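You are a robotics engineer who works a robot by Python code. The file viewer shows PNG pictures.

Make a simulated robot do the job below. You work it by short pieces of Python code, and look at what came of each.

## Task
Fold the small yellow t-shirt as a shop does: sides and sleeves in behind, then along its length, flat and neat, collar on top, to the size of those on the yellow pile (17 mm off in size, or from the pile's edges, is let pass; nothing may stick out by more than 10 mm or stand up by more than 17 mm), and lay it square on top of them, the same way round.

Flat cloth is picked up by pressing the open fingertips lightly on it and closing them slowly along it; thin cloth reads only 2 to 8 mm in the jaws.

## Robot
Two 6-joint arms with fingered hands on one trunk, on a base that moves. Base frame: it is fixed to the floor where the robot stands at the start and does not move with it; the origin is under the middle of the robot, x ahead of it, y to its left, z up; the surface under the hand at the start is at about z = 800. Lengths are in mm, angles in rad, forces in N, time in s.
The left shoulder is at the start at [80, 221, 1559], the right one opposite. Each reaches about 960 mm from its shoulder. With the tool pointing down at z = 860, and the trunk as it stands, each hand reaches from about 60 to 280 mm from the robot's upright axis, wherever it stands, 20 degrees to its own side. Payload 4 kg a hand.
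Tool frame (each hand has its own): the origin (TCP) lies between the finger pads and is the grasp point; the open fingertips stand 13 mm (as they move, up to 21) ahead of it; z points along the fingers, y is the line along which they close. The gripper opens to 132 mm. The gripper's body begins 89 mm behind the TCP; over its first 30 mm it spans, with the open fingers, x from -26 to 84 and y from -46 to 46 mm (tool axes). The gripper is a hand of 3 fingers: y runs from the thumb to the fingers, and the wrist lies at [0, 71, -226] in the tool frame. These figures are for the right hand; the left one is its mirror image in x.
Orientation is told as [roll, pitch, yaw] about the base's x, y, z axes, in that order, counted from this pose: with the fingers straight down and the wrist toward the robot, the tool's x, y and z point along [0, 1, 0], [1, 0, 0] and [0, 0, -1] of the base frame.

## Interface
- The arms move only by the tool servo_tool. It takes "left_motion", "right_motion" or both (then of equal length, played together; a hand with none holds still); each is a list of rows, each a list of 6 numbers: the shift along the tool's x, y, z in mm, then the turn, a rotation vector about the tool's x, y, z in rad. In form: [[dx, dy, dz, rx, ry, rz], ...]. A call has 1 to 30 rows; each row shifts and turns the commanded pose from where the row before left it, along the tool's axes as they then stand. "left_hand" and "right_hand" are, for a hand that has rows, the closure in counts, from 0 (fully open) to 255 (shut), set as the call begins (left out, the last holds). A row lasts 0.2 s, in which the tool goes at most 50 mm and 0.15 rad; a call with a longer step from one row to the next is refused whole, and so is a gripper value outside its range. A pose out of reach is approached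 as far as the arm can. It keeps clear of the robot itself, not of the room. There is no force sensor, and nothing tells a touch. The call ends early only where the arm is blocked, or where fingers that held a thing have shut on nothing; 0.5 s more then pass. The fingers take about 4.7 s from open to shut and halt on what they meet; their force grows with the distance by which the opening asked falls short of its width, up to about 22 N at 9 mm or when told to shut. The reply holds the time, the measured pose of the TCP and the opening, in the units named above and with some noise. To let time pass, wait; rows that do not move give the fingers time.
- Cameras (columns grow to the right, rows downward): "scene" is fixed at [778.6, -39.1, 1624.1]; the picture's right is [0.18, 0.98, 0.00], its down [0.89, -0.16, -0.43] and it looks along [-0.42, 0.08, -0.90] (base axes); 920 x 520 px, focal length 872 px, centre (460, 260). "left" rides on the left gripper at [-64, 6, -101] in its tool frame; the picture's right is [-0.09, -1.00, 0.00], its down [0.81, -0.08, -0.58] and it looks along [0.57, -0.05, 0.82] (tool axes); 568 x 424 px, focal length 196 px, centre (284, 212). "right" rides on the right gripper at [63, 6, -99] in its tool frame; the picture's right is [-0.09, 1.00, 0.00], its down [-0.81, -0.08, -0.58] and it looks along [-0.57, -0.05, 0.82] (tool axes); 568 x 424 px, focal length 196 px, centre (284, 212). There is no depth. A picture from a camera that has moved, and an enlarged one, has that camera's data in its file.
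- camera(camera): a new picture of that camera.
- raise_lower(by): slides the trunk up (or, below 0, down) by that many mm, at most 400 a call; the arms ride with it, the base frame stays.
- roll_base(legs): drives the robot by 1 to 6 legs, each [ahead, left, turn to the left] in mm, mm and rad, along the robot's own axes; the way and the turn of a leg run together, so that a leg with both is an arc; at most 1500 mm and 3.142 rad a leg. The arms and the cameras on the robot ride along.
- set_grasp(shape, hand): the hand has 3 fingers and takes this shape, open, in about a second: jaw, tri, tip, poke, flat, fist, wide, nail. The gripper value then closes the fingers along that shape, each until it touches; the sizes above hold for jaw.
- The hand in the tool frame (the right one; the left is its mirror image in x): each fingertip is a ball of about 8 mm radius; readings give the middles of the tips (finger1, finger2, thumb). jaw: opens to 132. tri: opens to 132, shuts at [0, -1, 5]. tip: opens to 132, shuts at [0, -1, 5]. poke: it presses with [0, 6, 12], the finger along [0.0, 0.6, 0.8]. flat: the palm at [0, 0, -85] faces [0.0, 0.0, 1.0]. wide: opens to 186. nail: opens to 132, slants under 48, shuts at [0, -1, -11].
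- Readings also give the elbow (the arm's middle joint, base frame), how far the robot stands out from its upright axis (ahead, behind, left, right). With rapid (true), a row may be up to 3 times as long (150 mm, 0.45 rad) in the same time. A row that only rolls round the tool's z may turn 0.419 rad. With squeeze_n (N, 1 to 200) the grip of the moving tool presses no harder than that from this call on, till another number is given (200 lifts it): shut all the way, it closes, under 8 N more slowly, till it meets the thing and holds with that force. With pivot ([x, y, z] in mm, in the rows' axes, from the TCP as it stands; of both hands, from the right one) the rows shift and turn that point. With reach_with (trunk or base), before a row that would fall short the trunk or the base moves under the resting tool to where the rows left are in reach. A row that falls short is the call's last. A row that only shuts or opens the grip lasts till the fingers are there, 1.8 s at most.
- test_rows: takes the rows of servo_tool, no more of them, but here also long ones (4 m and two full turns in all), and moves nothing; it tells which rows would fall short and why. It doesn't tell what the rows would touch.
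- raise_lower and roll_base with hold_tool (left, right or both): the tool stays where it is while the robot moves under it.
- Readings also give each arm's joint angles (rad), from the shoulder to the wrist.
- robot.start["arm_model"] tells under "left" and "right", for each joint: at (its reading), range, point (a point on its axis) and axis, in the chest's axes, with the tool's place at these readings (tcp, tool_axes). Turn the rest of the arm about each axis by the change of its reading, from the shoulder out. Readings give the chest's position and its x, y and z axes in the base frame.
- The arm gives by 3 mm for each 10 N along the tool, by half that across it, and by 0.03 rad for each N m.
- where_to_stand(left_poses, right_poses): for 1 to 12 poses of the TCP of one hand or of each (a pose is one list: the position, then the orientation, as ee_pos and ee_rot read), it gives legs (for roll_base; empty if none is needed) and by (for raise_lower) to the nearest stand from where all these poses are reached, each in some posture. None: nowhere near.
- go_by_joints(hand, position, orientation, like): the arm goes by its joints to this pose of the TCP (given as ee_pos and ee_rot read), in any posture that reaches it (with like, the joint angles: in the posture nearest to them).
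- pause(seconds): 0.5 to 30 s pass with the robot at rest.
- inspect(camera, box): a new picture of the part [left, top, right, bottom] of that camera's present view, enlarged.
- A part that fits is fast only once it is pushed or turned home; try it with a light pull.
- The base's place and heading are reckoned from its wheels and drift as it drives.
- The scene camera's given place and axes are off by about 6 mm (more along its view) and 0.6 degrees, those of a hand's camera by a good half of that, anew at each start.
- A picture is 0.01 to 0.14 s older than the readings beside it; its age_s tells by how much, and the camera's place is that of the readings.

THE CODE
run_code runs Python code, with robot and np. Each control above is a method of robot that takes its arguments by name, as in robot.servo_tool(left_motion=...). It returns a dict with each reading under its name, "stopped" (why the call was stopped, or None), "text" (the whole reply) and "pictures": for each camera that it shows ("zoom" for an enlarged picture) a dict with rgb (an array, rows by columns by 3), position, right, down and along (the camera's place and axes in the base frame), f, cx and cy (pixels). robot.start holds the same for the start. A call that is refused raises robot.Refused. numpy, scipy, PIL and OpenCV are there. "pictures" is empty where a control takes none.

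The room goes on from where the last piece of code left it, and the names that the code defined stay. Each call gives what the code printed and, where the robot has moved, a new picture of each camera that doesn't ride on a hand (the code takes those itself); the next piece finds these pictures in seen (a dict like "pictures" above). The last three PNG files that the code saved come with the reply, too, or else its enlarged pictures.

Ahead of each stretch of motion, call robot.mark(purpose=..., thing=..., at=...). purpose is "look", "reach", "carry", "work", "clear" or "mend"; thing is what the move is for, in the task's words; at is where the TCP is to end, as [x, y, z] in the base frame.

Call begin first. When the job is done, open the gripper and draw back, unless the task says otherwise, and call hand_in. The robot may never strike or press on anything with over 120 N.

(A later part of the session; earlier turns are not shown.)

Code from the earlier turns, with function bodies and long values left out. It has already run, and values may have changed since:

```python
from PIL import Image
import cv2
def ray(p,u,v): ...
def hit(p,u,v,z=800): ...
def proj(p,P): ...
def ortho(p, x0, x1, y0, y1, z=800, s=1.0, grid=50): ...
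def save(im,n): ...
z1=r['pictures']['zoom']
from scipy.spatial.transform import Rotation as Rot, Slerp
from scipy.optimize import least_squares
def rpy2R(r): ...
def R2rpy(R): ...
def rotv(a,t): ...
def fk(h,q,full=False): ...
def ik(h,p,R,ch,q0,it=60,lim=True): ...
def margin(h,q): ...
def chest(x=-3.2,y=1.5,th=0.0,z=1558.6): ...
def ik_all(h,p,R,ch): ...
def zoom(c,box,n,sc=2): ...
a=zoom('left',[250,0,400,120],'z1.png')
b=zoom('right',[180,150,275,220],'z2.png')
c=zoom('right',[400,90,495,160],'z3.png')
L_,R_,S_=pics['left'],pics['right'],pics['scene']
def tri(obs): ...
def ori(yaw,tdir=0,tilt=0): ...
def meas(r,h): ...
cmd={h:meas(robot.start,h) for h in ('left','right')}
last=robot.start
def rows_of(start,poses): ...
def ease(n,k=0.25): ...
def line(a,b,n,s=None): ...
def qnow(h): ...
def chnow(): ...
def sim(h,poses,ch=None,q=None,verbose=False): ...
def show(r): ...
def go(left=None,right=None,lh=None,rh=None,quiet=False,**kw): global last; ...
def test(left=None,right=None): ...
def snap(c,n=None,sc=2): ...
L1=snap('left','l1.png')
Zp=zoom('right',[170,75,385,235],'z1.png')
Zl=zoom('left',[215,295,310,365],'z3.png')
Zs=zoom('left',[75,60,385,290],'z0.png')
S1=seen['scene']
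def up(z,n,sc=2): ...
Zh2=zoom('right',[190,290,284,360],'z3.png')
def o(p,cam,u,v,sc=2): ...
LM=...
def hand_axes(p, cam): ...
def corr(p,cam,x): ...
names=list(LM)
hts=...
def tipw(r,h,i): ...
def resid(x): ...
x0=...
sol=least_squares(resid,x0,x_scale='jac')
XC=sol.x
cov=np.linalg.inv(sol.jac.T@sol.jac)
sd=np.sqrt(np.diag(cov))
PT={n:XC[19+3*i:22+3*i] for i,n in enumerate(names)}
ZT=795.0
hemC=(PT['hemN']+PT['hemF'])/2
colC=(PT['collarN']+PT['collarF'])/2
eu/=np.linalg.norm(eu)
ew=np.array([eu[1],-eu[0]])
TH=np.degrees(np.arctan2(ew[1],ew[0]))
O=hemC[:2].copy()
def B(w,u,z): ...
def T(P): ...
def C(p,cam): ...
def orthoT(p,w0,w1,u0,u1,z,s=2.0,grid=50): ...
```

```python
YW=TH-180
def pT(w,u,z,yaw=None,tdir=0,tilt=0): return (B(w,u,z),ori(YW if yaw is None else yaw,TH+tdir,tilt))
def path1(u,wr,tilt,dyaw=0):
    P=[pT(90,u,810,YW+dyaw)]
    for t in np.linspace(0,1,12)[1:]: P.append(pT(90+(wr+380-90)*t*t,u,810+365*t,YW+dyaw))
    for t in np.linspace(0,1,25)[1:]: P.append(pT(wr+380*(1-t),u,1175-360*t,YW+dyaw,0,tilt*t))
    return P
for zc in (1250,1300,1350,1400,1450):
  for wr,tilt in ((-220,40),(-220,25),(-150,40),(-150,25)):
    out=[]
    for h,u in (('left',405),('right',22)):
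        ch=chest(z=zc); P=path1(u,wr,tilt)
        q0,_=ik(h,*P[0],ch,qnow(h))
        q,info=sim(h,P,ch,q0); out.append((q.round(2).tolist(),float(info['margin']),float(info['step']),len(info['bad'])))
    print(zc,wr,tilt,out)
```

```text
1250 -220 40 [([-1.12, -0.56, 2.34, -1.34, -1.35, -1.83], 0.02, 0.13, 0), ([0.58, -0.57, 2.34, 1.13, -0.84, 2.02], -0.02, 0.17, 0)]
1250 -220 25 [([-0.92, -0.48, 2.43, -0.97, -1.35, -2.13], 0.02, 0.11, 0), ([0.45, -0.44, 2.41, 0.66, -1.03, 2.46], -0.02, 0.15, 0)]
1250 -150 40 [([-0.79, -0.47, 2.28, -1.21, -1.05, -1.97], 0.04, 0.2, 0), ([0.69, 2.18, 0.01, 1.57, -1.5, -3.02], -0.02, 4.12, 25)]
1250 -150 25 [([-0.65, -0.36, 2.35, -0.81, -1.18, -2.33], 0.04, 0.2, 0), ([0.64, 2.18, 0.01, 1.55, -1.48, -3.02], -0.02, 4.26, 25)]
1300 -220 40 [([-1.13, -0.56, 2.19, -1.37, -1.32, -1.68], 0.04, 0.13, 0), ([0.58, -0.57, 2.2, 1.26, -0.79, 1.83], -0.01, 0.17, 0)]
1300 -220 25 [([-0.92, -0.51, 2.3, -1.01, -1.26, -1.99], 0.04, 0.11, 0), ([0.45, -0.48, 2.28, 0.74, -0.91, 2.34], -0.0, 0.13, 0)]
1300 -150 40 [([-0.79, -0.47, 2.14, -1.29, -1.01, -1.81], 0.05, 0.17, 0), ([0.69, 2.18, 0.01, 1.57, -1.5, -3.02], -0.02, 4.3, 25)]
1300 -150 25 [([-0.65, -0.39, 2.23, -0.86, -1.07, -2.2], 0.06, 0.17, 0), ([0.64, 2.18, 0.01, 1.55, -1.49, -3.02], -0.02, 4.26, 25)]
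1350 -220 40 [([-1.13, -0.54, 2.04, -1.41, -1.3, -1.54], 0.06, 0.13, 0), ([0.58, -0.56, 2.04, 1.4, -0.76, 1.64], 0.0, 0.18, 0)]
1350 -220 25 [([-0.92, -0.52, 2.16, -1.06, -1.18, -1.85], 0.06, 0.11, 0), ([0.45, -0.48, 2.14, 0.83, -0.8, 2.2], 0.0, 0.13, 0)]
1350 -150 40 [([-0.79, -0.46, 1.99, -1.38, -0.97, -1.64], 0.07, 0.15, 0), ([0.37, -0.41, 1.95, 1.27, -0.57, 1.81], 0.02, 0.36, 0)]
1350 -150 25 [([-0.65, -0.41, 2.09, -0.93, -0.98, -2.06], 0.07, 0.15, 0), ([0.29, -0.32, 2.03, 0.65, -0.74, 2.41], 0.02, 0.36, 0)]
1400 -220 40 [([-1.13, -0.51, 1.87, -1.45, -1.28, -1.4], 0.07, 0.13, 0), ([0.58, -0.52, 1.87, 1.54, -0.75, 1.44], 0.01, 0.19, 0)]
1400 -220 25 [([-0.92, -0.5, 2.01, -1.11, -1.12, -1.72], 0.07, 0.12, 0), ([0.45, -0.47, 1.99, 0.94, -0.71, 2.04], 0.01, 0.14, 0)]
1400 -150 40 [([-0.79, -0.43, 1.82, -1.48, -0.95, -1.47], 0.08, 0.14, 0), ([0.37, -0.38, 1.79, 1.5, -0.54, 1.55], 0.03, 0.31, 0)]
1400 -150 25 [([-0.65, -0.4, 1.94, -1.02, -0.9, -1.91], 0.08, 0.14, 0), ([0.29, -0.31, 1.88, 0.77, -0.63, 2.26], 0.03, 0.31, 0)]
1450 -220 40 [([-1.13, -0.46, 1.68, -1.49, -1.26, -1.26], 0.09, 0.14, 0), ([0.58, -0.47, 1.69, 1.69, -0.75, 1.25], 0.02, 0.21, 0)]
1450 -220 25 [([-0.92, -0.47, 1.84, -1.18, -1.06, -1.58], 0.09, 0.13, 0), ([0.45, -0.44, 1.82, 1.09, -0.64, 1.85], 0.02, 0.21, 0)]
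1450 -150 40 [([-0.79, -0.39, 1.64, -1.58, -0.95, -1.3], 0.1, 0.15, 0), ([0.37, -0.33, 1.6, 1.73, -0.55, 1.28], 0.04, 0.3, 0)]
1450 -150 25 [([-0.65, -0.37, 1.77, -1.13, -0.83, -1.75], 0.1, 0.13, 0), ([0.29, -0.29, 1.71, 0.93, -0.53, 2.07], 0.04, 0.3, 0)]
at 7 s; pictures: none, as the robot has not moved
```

```python
def path1(u,wr,tilt,dyaw=0,du=0):
    P=[pT(90,u,810,YW+dyaw)]
    for t in np.linspace(0,1,12)[1:]: P.append(pT(90+(wr+380-90)*t*t,u+du*t*t,810+365*t,YW+dyaw))
    for t in np.linspace(0,1,25)[1:]: P.append(pT(wr+380*(1-t),u+du,1175-360*t,YW+dyaw,0,tilt*t))
    return P
for zc in (1400,1440):
  for wr,tilt,dy,du in ((-200,35,0,0),(-200,35,5,0),(-200,35,0,-40),(-200,35,5,-40),(-170,35,5,-40)):
    out=[]
    for h,u in (('left',405),('right',22)):
        ch=chest(z=zc); P=path1(u,wr,tilt,dy if h=='right' else 0,du)
        q0,_=ik(h,*P[0],ch,qnow(h))
        q,info=sim(h,P,ch,q0); out.append((q0.round(2).tolist(),float(info['margin']),float(info['step']),len(info['bad'])))
    print(zc,wr,tilt,dy,du,out)
```

```text
1400 -200 35 0 0 [([-0.16, 0.37, 1.23, -0.26, -0.95, -2.72], 0.07, 0.13, 0), ([0.03, 0.59, 0.88, 0.19, -0.8, 2.85], 0.02, 0.18, 0)]
1400 -200 35 5 0 [([-0.16, 0.37, 1.23, -0.26, -0.95, -2.72], 0.07, 0.13, 0), ([0.04, 0.59, 0.87, 0.27, -0.81, 2.72], 0.1, 0.16, 0)]
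1400 -200 35 0 -40 [([-0.16, 0.37, 1.23, -0.26, -0.95, -2.72], 0.13, 0.11, 0), ([0.03, 0.59, 0.88, 0.19, -0.8, 2.85], 0.06, 0.15, 0)]
1400 -200 35 5 -40 [([-0.16, 0.37, 1.23, -0.26, -0.95, -2.72], 0.13, 0.11, 0), ([0.04, 0.59, 0.87, 0.27, -0.81, 2.72], 0.15, 0.15, 0)]
1400 -170 35 5 -40 [([-0.16, 0.37, 1.23, -0.26, -0.95, -2.72], 0.13, 0.12, 0), ([0.04, 0.59, 0.87, 0.27, -0.81, 2.72], 0.16, 0.22, 0)]
1440 -200 35 0 0 [([-0.16, 0.39, 1.09, -0.29, -0.83, -2.68], 0.09, 0.13, 0), ([0.03, 0.64, 0.66, 0.23, -0.63, 2.8], 0.02, 0.19, 0)]
1440 -200 35 5 0 [([-0.16, 0.39, 1.09, -0.29, -0.83, -2.68], 0.09, 0.13, 0), ([0.04, 0.65, 0.65, 0.32, -0.65, 2.64], 0.11, 0.19, 0)]
1440 -200 35 0 -40 [([-0.16, 0.39, 1.09, -0.29, -0.83, -2.68], 0.14, 0.12, 0), ([0.03, 0.64, 0.66, 0.23, -0.63, 2.8], 0.08, 0.18, 0)]
1440 -200 35 5 -40 [([-0.16, 0.39, 1.09, -0.29, -0.83, -2.68], 0.14, 0.12, 0), ([0.04, 0.65, 0.65, 0.32, -0.65, 2.64], 0.17, 0.19, 0)]
1440 -170 35 5 -40 [([-0.16, 0.39, 1.09, -0.29, -0.83, -2.68], 0.15, 0.12, 0), ([0.04, 0.65, 0.65, 0.32, -0.65, 2.64], 0.17, 0.21, 0)]
at 7 s; pictures: none, as the robot has not moved
```

```python
robot.mark(purpose='reach',thing='yellow t-shirt, far fold line at shoulder and hem',at=[float(v) for v in B(90,22,810)])
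n=10
PR=line(cmd['right'],pT(90,22,1015,YW+4),n); PL=line(cmd['left'],pT(90,405,1015),n)
print(sim('right',PR),sim('left',PL))
r=go(PL,PR)
def trunk(by,**kw):
    global last
    z0=last['chest position'][2]
    r=robot.raise_lower(by=by,**kw); last=r
    hold=kw.get('hold_tool')
    for h in cmd:
        if hold not in (h,'both'): cmd[h]=(cmd[h][0]+[0,0,by],cmd[h][1])
    show(r); return r
r=trunk(-150)
R2=snap('right','r1.png'); L2=snap('left','l1.png')
```

```text
(array([ 0.04,  0.57,  1.05,  0.22, -0.96,  2.79]), {'margin': np.float64(0.21), 'step': np.float64(0.08), 'bad': []}) (array([-0.16,  0.37,  1.37, -0.24, -1.08, -2.77]), {'margin': np.float64(0.23), 'step': np.float64(0.03), 'bad': []})
left pos [ 657.3  152.3 1016.5] err [-2.37  0.59  1.5 ] rot err [0.003, 0.001, -0.003] w 48.9 q [-0.16  0.36  1.39 -0.24 -1.09 -2.77]
right pos [ 725.8 -225.  1017.3] err [-1.69  0.24  2.3 ] rot err [-0.003, -0.001, -0.0] w 47.7 q [ 0.04  0.56  1.08  0.22 -0.97  2.8 ]
t 9.0 stopped None chest [5.0, -0.4, 1558.6] base [-3.2, 1.5, 0.001]
left pos [657.1 152.3 867.2] err [-2.57  0.59  2.2 ] rot err [0.003, -0.001, -0.005] w 48.9 q [-0.16  0.36  1.39 -0.24 -1.09 -2.77]
right pos [ 725.2 -225.3  867.6] err [-2.29 -0.06  2.6 ] rot err [-0.003, -0.001, -0.0] w 47.7 q [ 0.04  0.56  1.08  0.22 -0.97  2.79]
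t 11.5 stopped None chest [4.2, -0.3, 1408.8] base [-3.2, 1.5, 0.001]
at 12 s; pictures: scene, r1.png, l1.png
```

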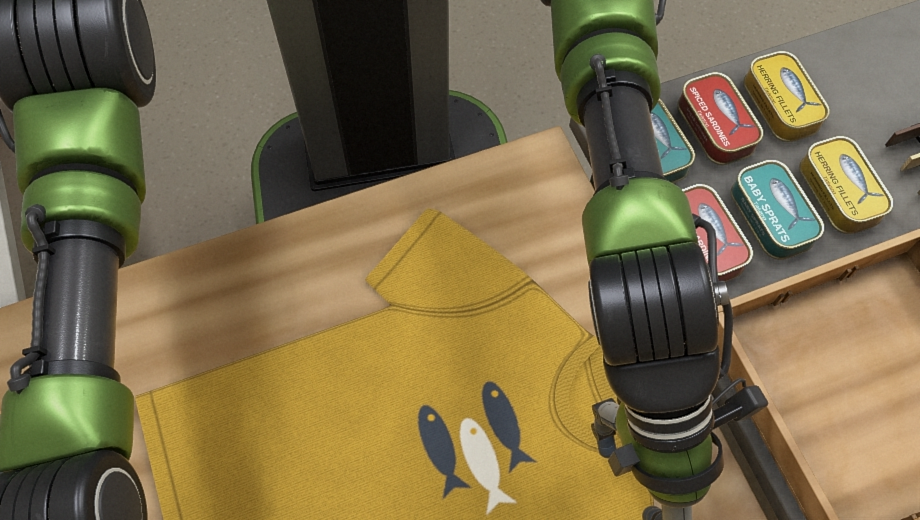

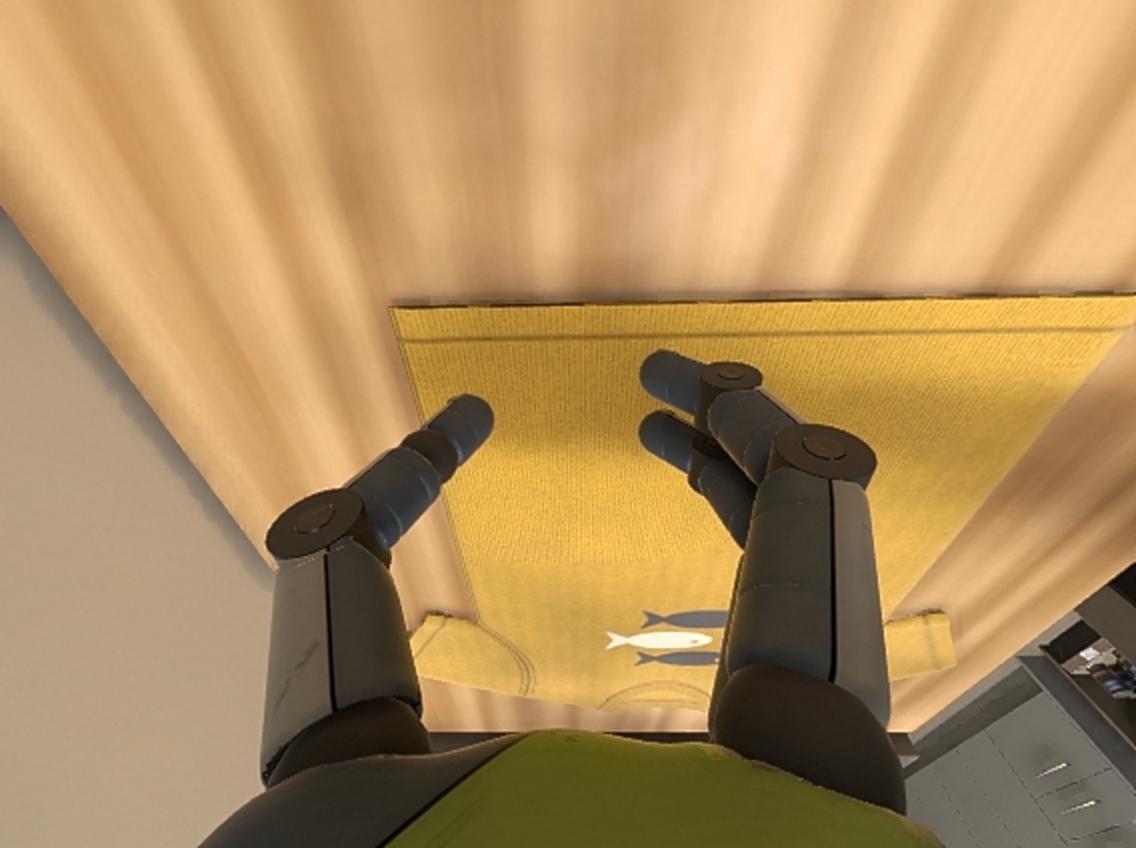

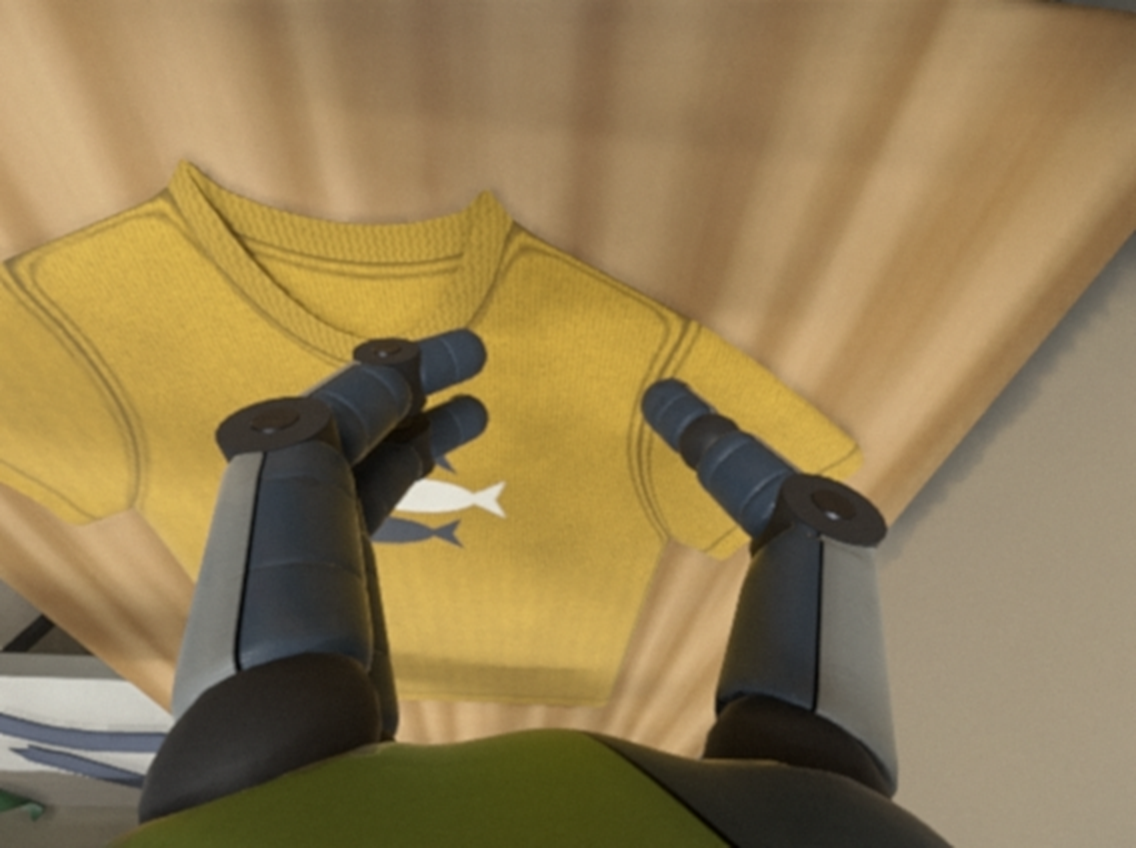

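```python
LM['collarN'].append(o(L2,'left',184,159)); LM['collarF'].append(o(L2,'left',488,190)); LM['neckF'].append(o(L2,'left',513,222)); LM['neckN'].append(o(L2,'left',166,188))
LM['shF'].append(o(L2,'left',690,318)); LM['wt1']+= [o(L2,'left',504,481),o(R2,'right',606,648)]; LM['wt2']+=[o(L2,'left',505,518),o(R2,'right',607,632)]
LM['hemF']+=[o(R2,'right',388,306),o(L2,'left',607,705)]
r1=None
TIPS=[]
def addtip(p,cam,r,i,u,v): TIPS.append((p,cam,tipw(r,cam,i),u/2,v/2))
addtip(R2,'right',last,0,665,375);addtip(R2,'right',last,1,661,433);addtip(R2,'right',last,2,470,417)
addtip(L2,'left',last,0,460,354);addtip(L2,'left',last,1,464,418);addtip(L2,'left',last,2,666,403)
def resid2(x):
    res=list(resid(x))
    for p,cam,P,u,v in TIPS:
        uv,zz=proj(corr(p,cam,x),P); res+=list((uv-[u,v])/1.8)
    return np.array(res)
for f in (resid,resid2):
    sol=least_squares(f,XC,x_scale='jac'); X2=sol.x
    sd=np.sqrt(np.diag(np.linalg.inv(sol.jac.T@sol.jac)))
    print('cost',sol.cost,len(sol.fun)-len(x0)); print(X2[:18].reshape(3,6)*[1,1,1,57,57,57]); print('table',X2[18],sd[18])
print(sol.fun[-12:])
XC=X2
for i,n in enumerate(names): print(n,T(XC[19+3*i:22+3*i]))
```

```text
cost 23.523633321722144 67
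[[ 1.56  0.81  0.01  0.12  0.   -0.22]
 [-0.01 -5.48 -7.3  -0.2   0.07 -0.3 ]
 [ 7.35 -1.26  1.4   0.08  0.53  0.16]]
table 795.4181526611793 1.826688065158057
cost 28.829707804208663 79
[[ 1.99  1.87 -1.7   0.09 -0.06 -0.24]
 [ 0.1  -2.95 -9.51 -0.    0.03 -0.3 ]
 [ 7.76 -1.79 -0.7   0.11  0.51  0.19]]
table 797.5870053565679 1.216752064382575
[ 0.51 -0.08  0.66  0.63 -1.17  1.38  0.69 -0.58  0.78  0.14  0.38  0.4 ]
collarN [-54.21 455.29 801.24]
collarF [ 54.35 455.49 800.94]
neckN [-63.58 445.83 801.99]
neckF [ 63.64 446.3  801.71]
shN [-143.55  412.4   801.02]
shF [142.84 413.79 801.48]
slN [-251.76  351.89  801.85]
pitN [-168.36  265.46  801.  ]
hemN [-166.62    2.44  800.96]
hemF [165.48   2.94 802.64]
eye1 [-42.84 329.9  803.52]
wt1 [ 60.12 310.06 802.42]
wt2 [ 60.71 279.53 803.36]
tabFL [307.37 519.65 798.03]
Peye [ 114.69 -296.53  857.28]
Pnose [ 103.86 -261.63  855.42]
Ptail [  14.38 -280.19  857.64]
at 12 s; pictures: none, as the robot has not moved
```

```python
ZT=798.0
for h in cmd: cmd[h]=(cmd[h][0]+np.array([-2.3,0.3,2.2]),cmd[h][1])
r=go(line(cmd['left'],pT(90,405,819),6),line(cmd['right'],pT(90,24,819,YW+4),6))
print(r['left_fingertips'],r['right_fingertips'])
for z in (816,813):
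    r=go([pT(90,405,z)],[pT(90,24,z,YW+4)])
    print(r['left_fingertips'],r['right_fingertips'])
za=zoom('right',[190,130,380,272],'z1.png'); zb=zoom('left',[190,130,380,272],'z2.png')
```

```text
left pos [659.7 152.5 818.5] err [ 0.03  0.79 -0.5 ] rot err [0.003, 0.001, -0.003] w 48.9 q [-0.16  0.37  1.24 -0.27 -0.95 -2.73]
right pos [ 727.1 -223.5  818.7] err [-0.04 -0.23 -0.3 ] rot err [-0.003, -0.001, -0.0] w 47.7 q [ 0.03  0.58  0.89  0.24 -0.81  2.75]
t 13.2 stopped None chest [4.7, -0.4, 1408.7] base [-3.2, 1.5, 0.001]
[[-12.3, 31.3, 4.4], [12.0, 31.4, 4.8], [-0.6, -33.3, 3.6]] [[11.5, 32.1, 5.2], [-12.2, 32.2, 5.2], [0.1, -34.4, 4.0]]
left pos [659.7 152.5 816.2] err [0.03 0.79 0.2 ] rot err [0.003, 0.001, -0.003] w 48.1 q [-0.16  0.37  1.23 -0.27 -0.94 -2.73]
right pos [ 727.3 -223.6  816.4] err [ 0.16 -0.33  0.4 ] rot err [-0.003, 0.001, -0.0] w 49.4 q [ 0.03  0.59  0.87  0.25 -0.8   2.75]
t 14.8 stopped None chest [4.1, -0.3, 1408.8] base [-3.2, 1.5, 0.001]
[[-12.4, 33.2, 6.3], [12.9, 32.0, 6.5], [-0.6, -33.3, 3.6]] [[12.0, 32.5, 4.6], [-12.2, 32.2, 5.2], [0.1, -33.0, 4.1]]
left pos [660.2 152.2 815.5] err [0.53 0.49 2.5 ] rot err [0.003, 0.001, -0.005] w 49.0 q [-0.16  0.38  1.22 -0.27 -0.94 -2.72]
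right pos [ 727.6 -223.5  815.8] err [ 0.46 -0.23  2.8 ] rot err [-0.002, -0.003, -0.0] w 48.8 q [ 0.03  0.59  0.86  0.25 -0.79  2.74]
t 15.6 stopped None chest [2.6, -0.2, 1408.9] base [-3.2, 1.5, 0.001]
[[-12.3, 32.8, 4.3], [12.0, 33.0, 5.5], [-0.3, -32.8, 4.0]] [[12.0, 32.5, 4.6], [-11.5, 33.1, 4.3], [0.1, -33.0, 4.1]]
at 16 s; pictures: scene, z1.png, z2.png
```

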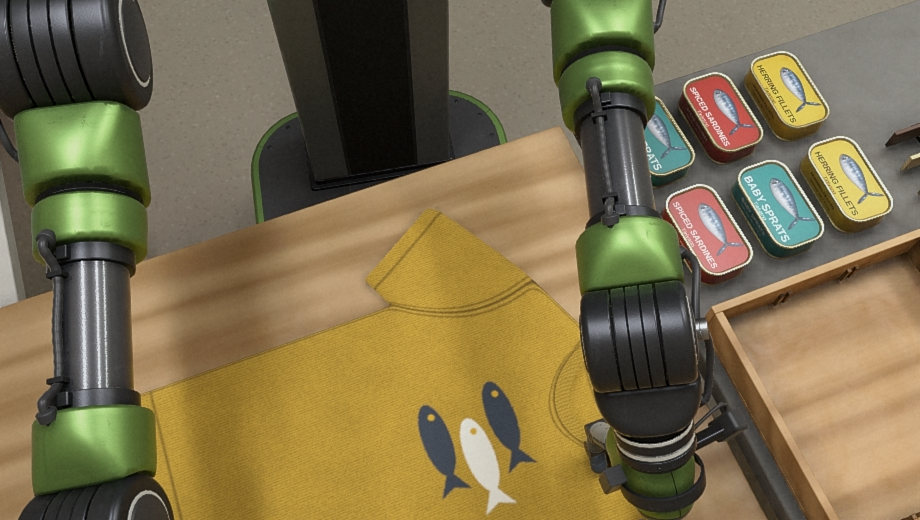

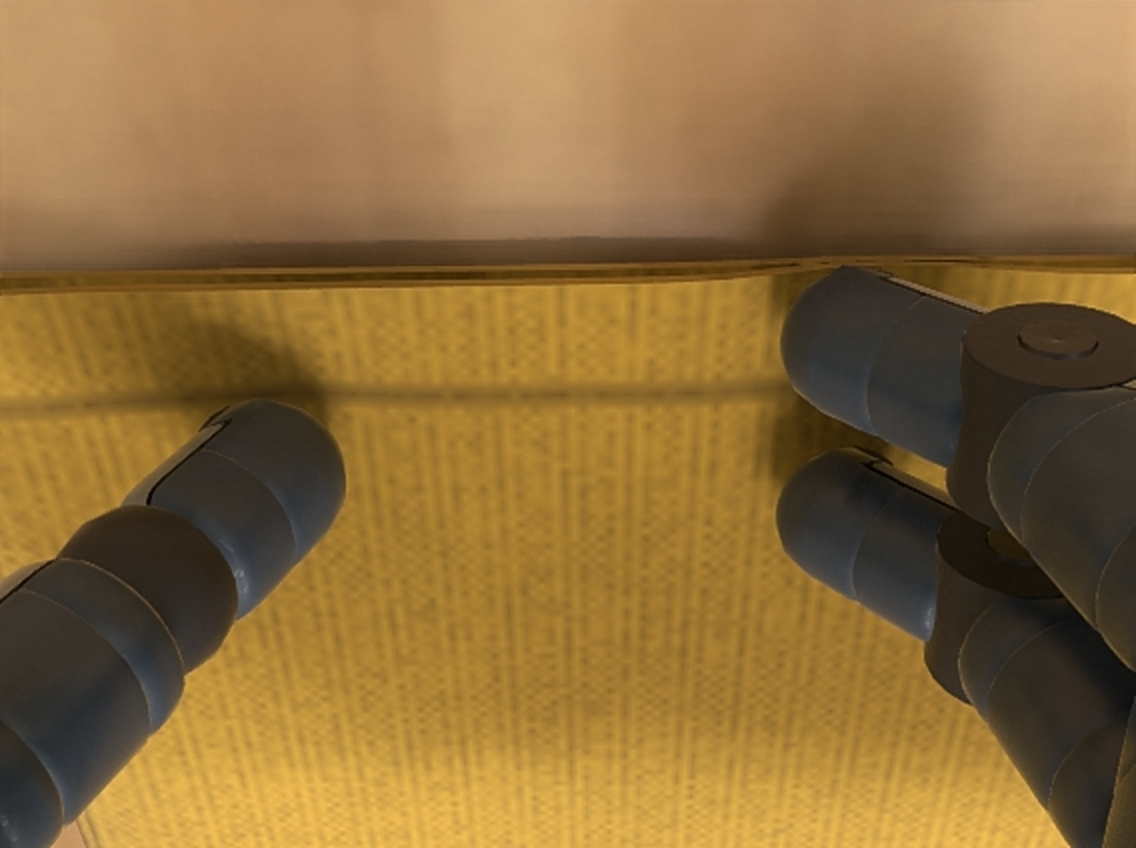

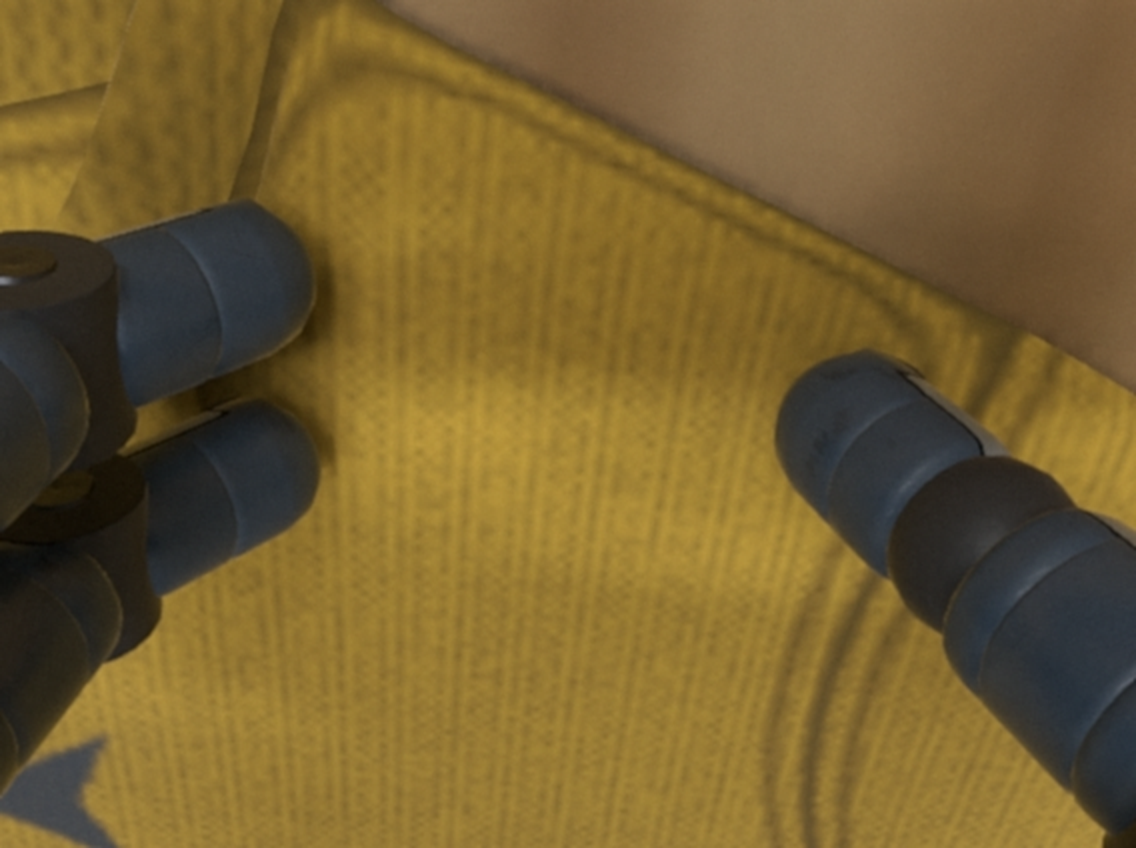

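```python
ZT=800.0
robot.mark(purpose='work',thing='yellow t-shirt, pinch on the far fold line',at=[float(v) for v in B(90,24,814)])
# tip the hands 0.7 deg so the thumb presses like the fingers
r=go([pT(90,405,813.5,None,180,0.7)]*2,[pT(90,24,813.5,YW+4,180,0.7)]*2,lh=183,rh=183,quiet=True)
r=go([cmd['left']]*2,[cmd['right']]*2,lh=205,rh=205)
print(r['left_fingertips'],r['right_fingertips'])
za=zoom('right',[190,110,380,252],'z1.png'); zb=zoom('left',[190,110,380,252],'z2.png')
```

```text
left pos [660.4 151.8 814.5] err [0.73 0.09 1.  ] rot err [-0.002, -0.003, 0.004] w 24.4 q [-0.16  0.38  1.21 -0.26 -0.94 -2.72]
right pos [ 727.7 -223.7  814.9] err [ 0.56 -0.43  1.4 ] rot err [-0.0, -0.003, -0.0] w 22.0 q [ 0.03  0.6   0.85  0.25 -0.79  2.74]
t 17.7 stopped None chest [3.2, -0.3, 1408.8] base [-3.2, 1.5, 0.001]
[[-12.3, 18.5, 4.6], [11.5, 18.4, 3.4], [0.2, -17.9, 3.0]] [[11.9, 18.2, 4.4], [-12.6, 17.5, 4.1], [0.7, -16.6, 3.1]]
at 18 s; pictures: scene, z1.png, z2.png
```

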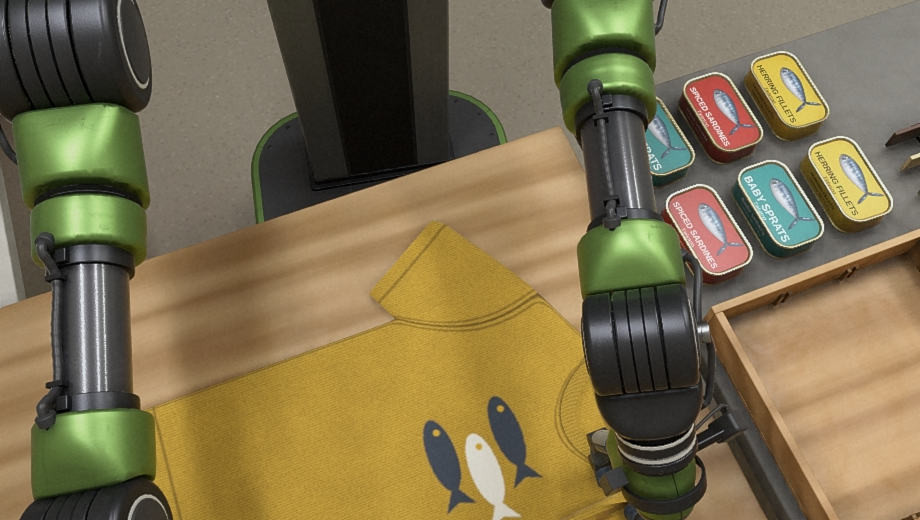

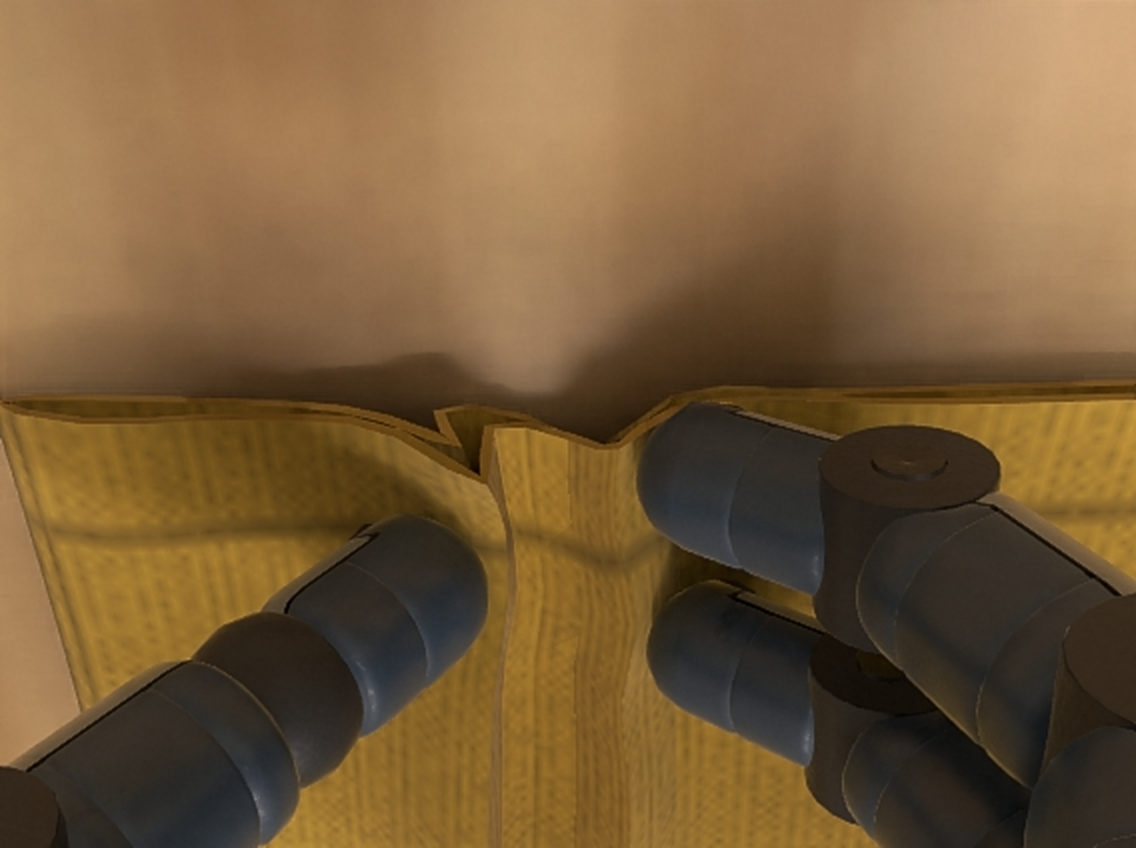

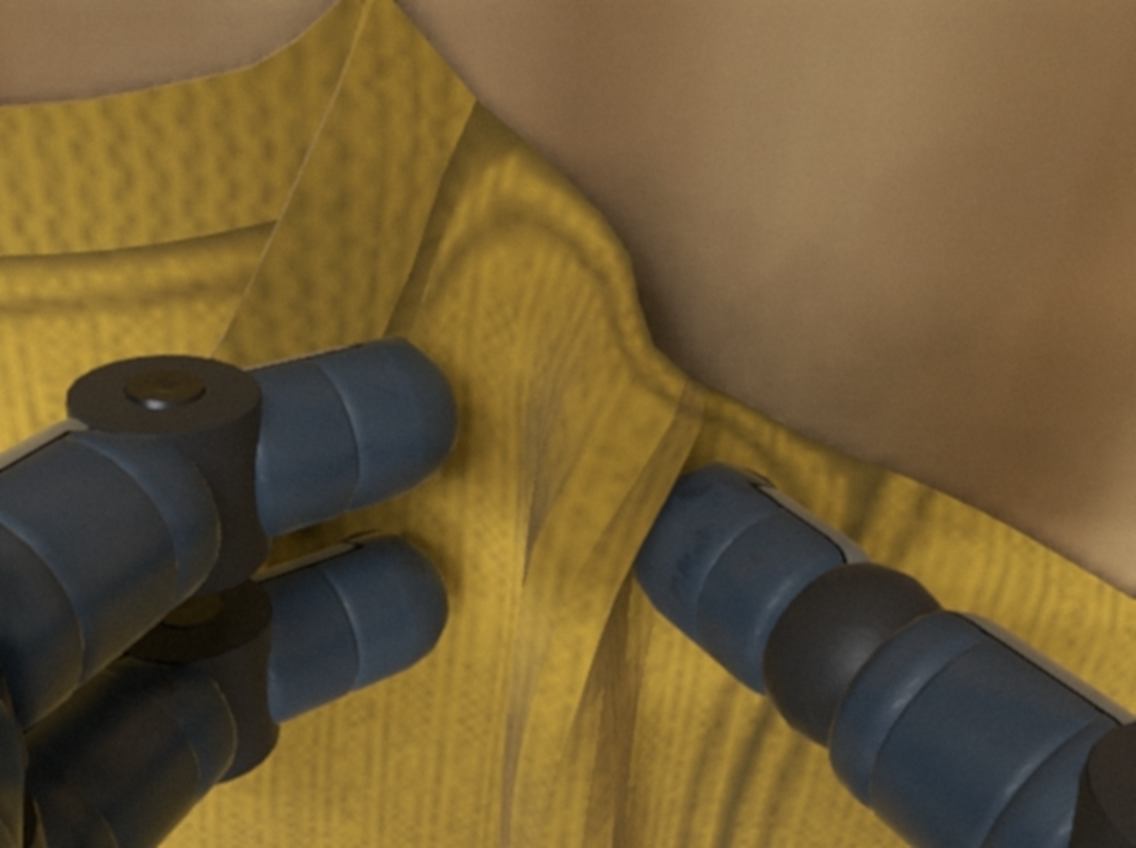

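```python
r=go([cmd['left']]*2,[cmd['right']]*2,lh=255,rh=255)
print(r['left_fingertips'],r['right_fingertips'])
za=zoom('right',[190,110,380,252],'z1.png'); zb=zoom('left',[190,110,380,252],'z2.png')
```

```text
left pos [660.1 151.7 813.2] err [ 0.43 -0.01 -0.3 ] rot err [-0.002, -0.001, 0.004] w 13.4 q [-0.16  0.38  1.21 -0.26 -0.94 -2.72]
right pos [ 727.1 -223.5  813.9] err [-0.04 -0.23  0.4 ] rot err [-0.0, -0.003, -0.0] w 11.4 q [ 0.03  0.6   0.85  0.25 -0.79  2.75]
t 18.9 stopped None chest [4.0, -0.4, 1408.8] base [-3.2, 1.5, 0.001]
[[-12.1, 9.7, 3.1], [12.6, 10.0, 2.9], [0.3, -6.5, 0.1]] [[11.7, 9.0, 3.5], [-12.0, 9.0, 3.6], [-0.7, -6.4, 0.7]]
at 19 s; pictures: scene, z1.png, z2.png
```

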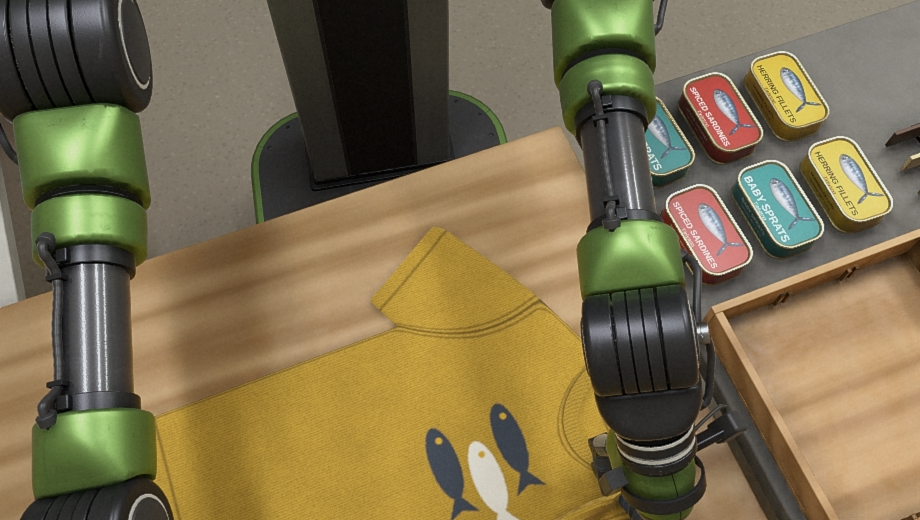

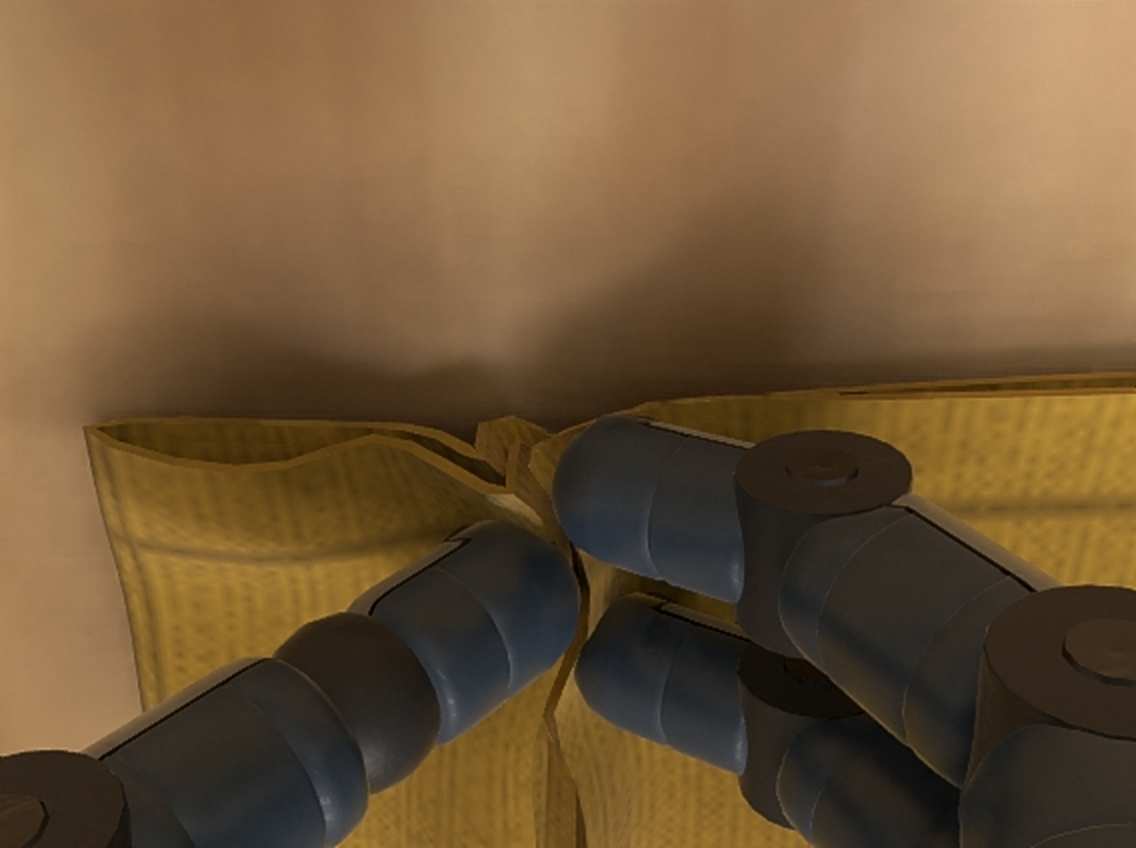

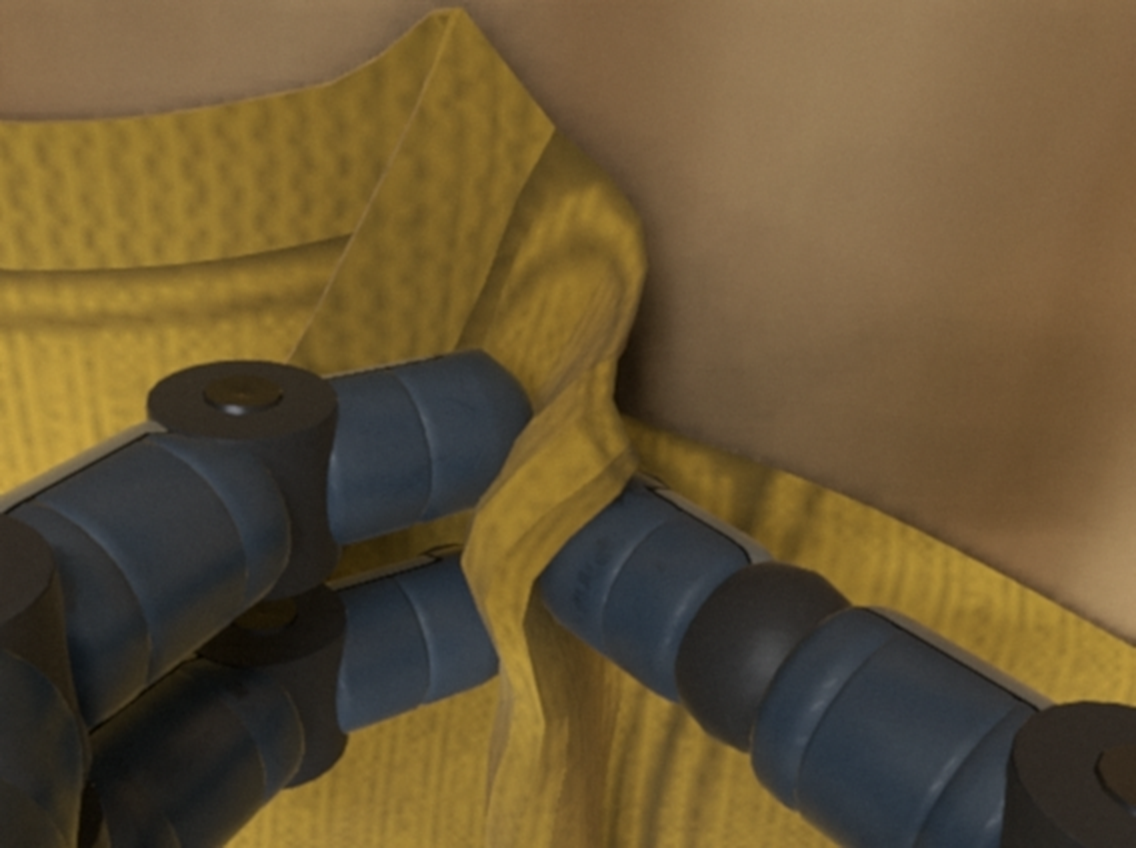

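```python
robot.mark(purpose='work',thing='yellow t-shirt, lift by the fold line to turn it face down',at=[float(v) for v in B(180,-6,1175)])
r=go(line(cmd['left'],pT(90,405,875),7),line(cmd['right'],pT(90,24,875,YW+4),7))
print(r['left_fingertips'],r['right_fingertips'])
za=zoom('right',[140,100,430,316],'z1.png'); zb=zoom('left',[140,100,430,316],'z2.png')
```

```text
left pos [660.  151.3 873.6] err [ 0.33 -0.41 -1.4 ] rot err [-0.003, 0.002, 0.004] w 12.5 q [-0.16  0.37  1.4  -0.24 -1.11 -2.77]
right pos [ 727.2 -223.3  875.1] err [ 0.06 -0.03  0.1 ] rot err [-0.004, -0.001, -0.0] w 7.3 q [ 0.03  0.56  1.1   0.21 -0.99  2.8 ]
t 20.7 stopped None chest [4.6, -0.4, 1408.7] base [-3.2, 1.5, 0.001]
[[-12.2, 11.1, 3.2], [12.6, 10.0, 2.9], [0.3, -6.5, 0.1]] [[12.4, 8.2, 2.9], [-12.4, 8.1, 2.6], [-0.1, -5.6, 1.0]]
at 21 s; pictures: scene, z1.png, z2.png
```

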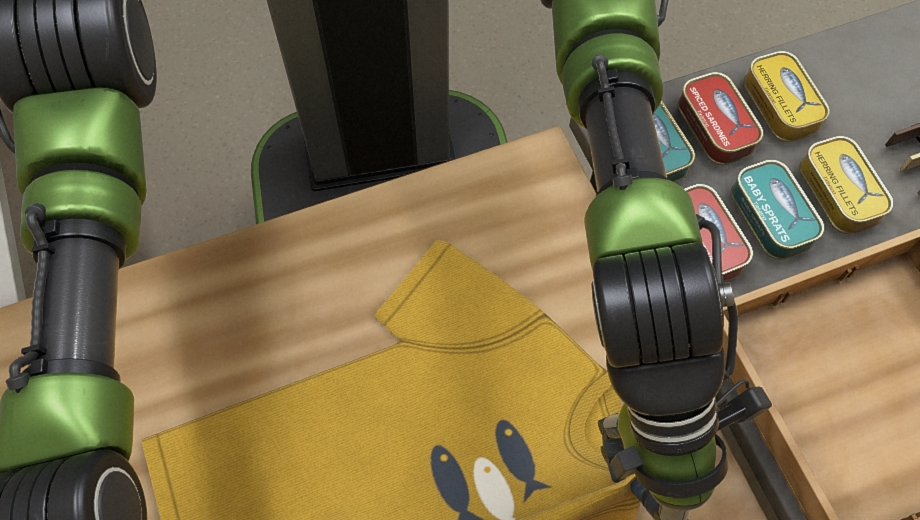

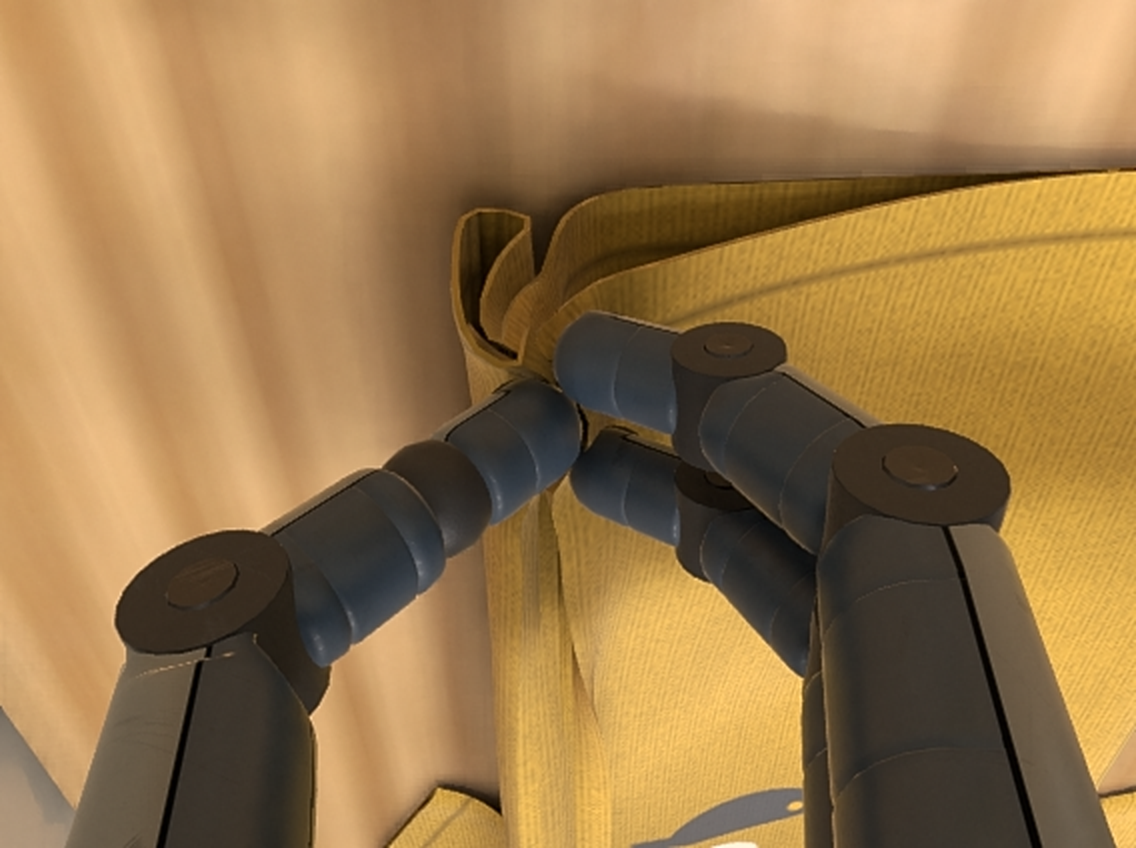

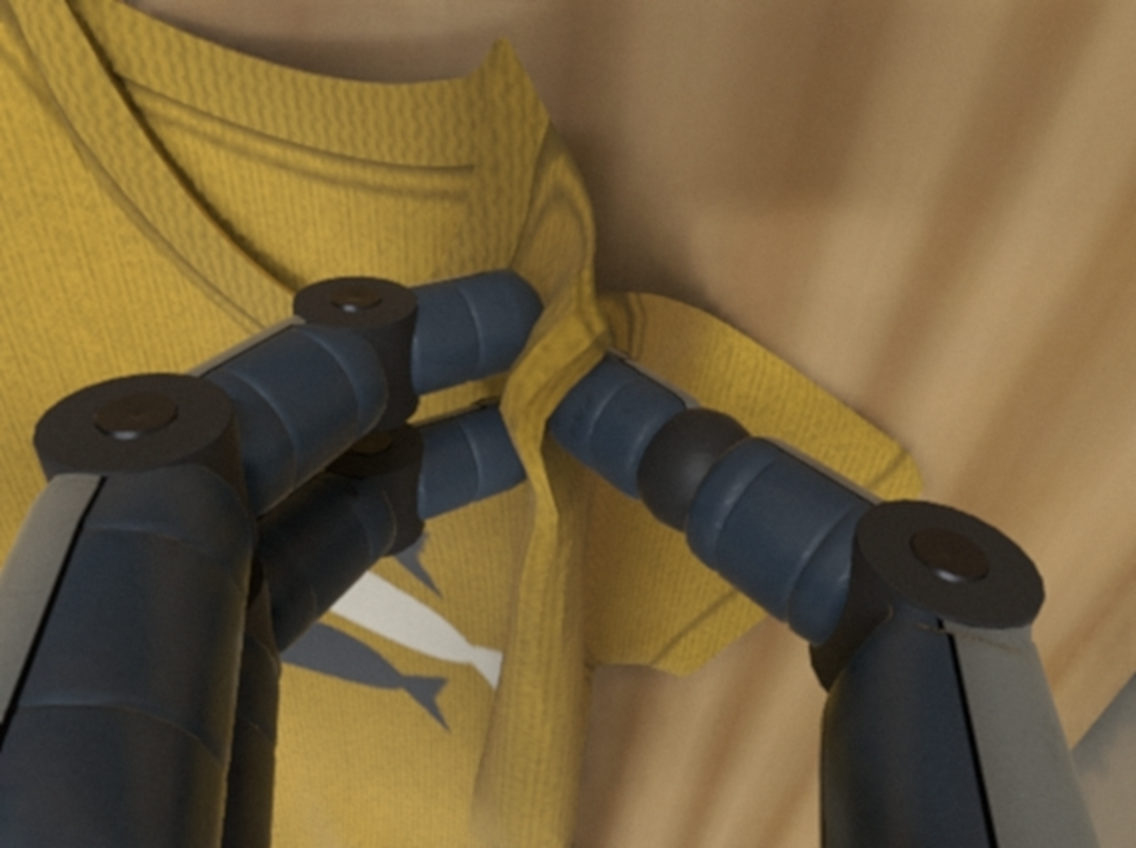

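```python
za=zoom('right',[230,140,330,215],'z1.png'); zs=zoom('scene',[120,400,340,520],'z2.png',1); p=snap('left','l1.png')
```

```text
at 21 s; pictures: z1.png, z2.png, l1.png
```

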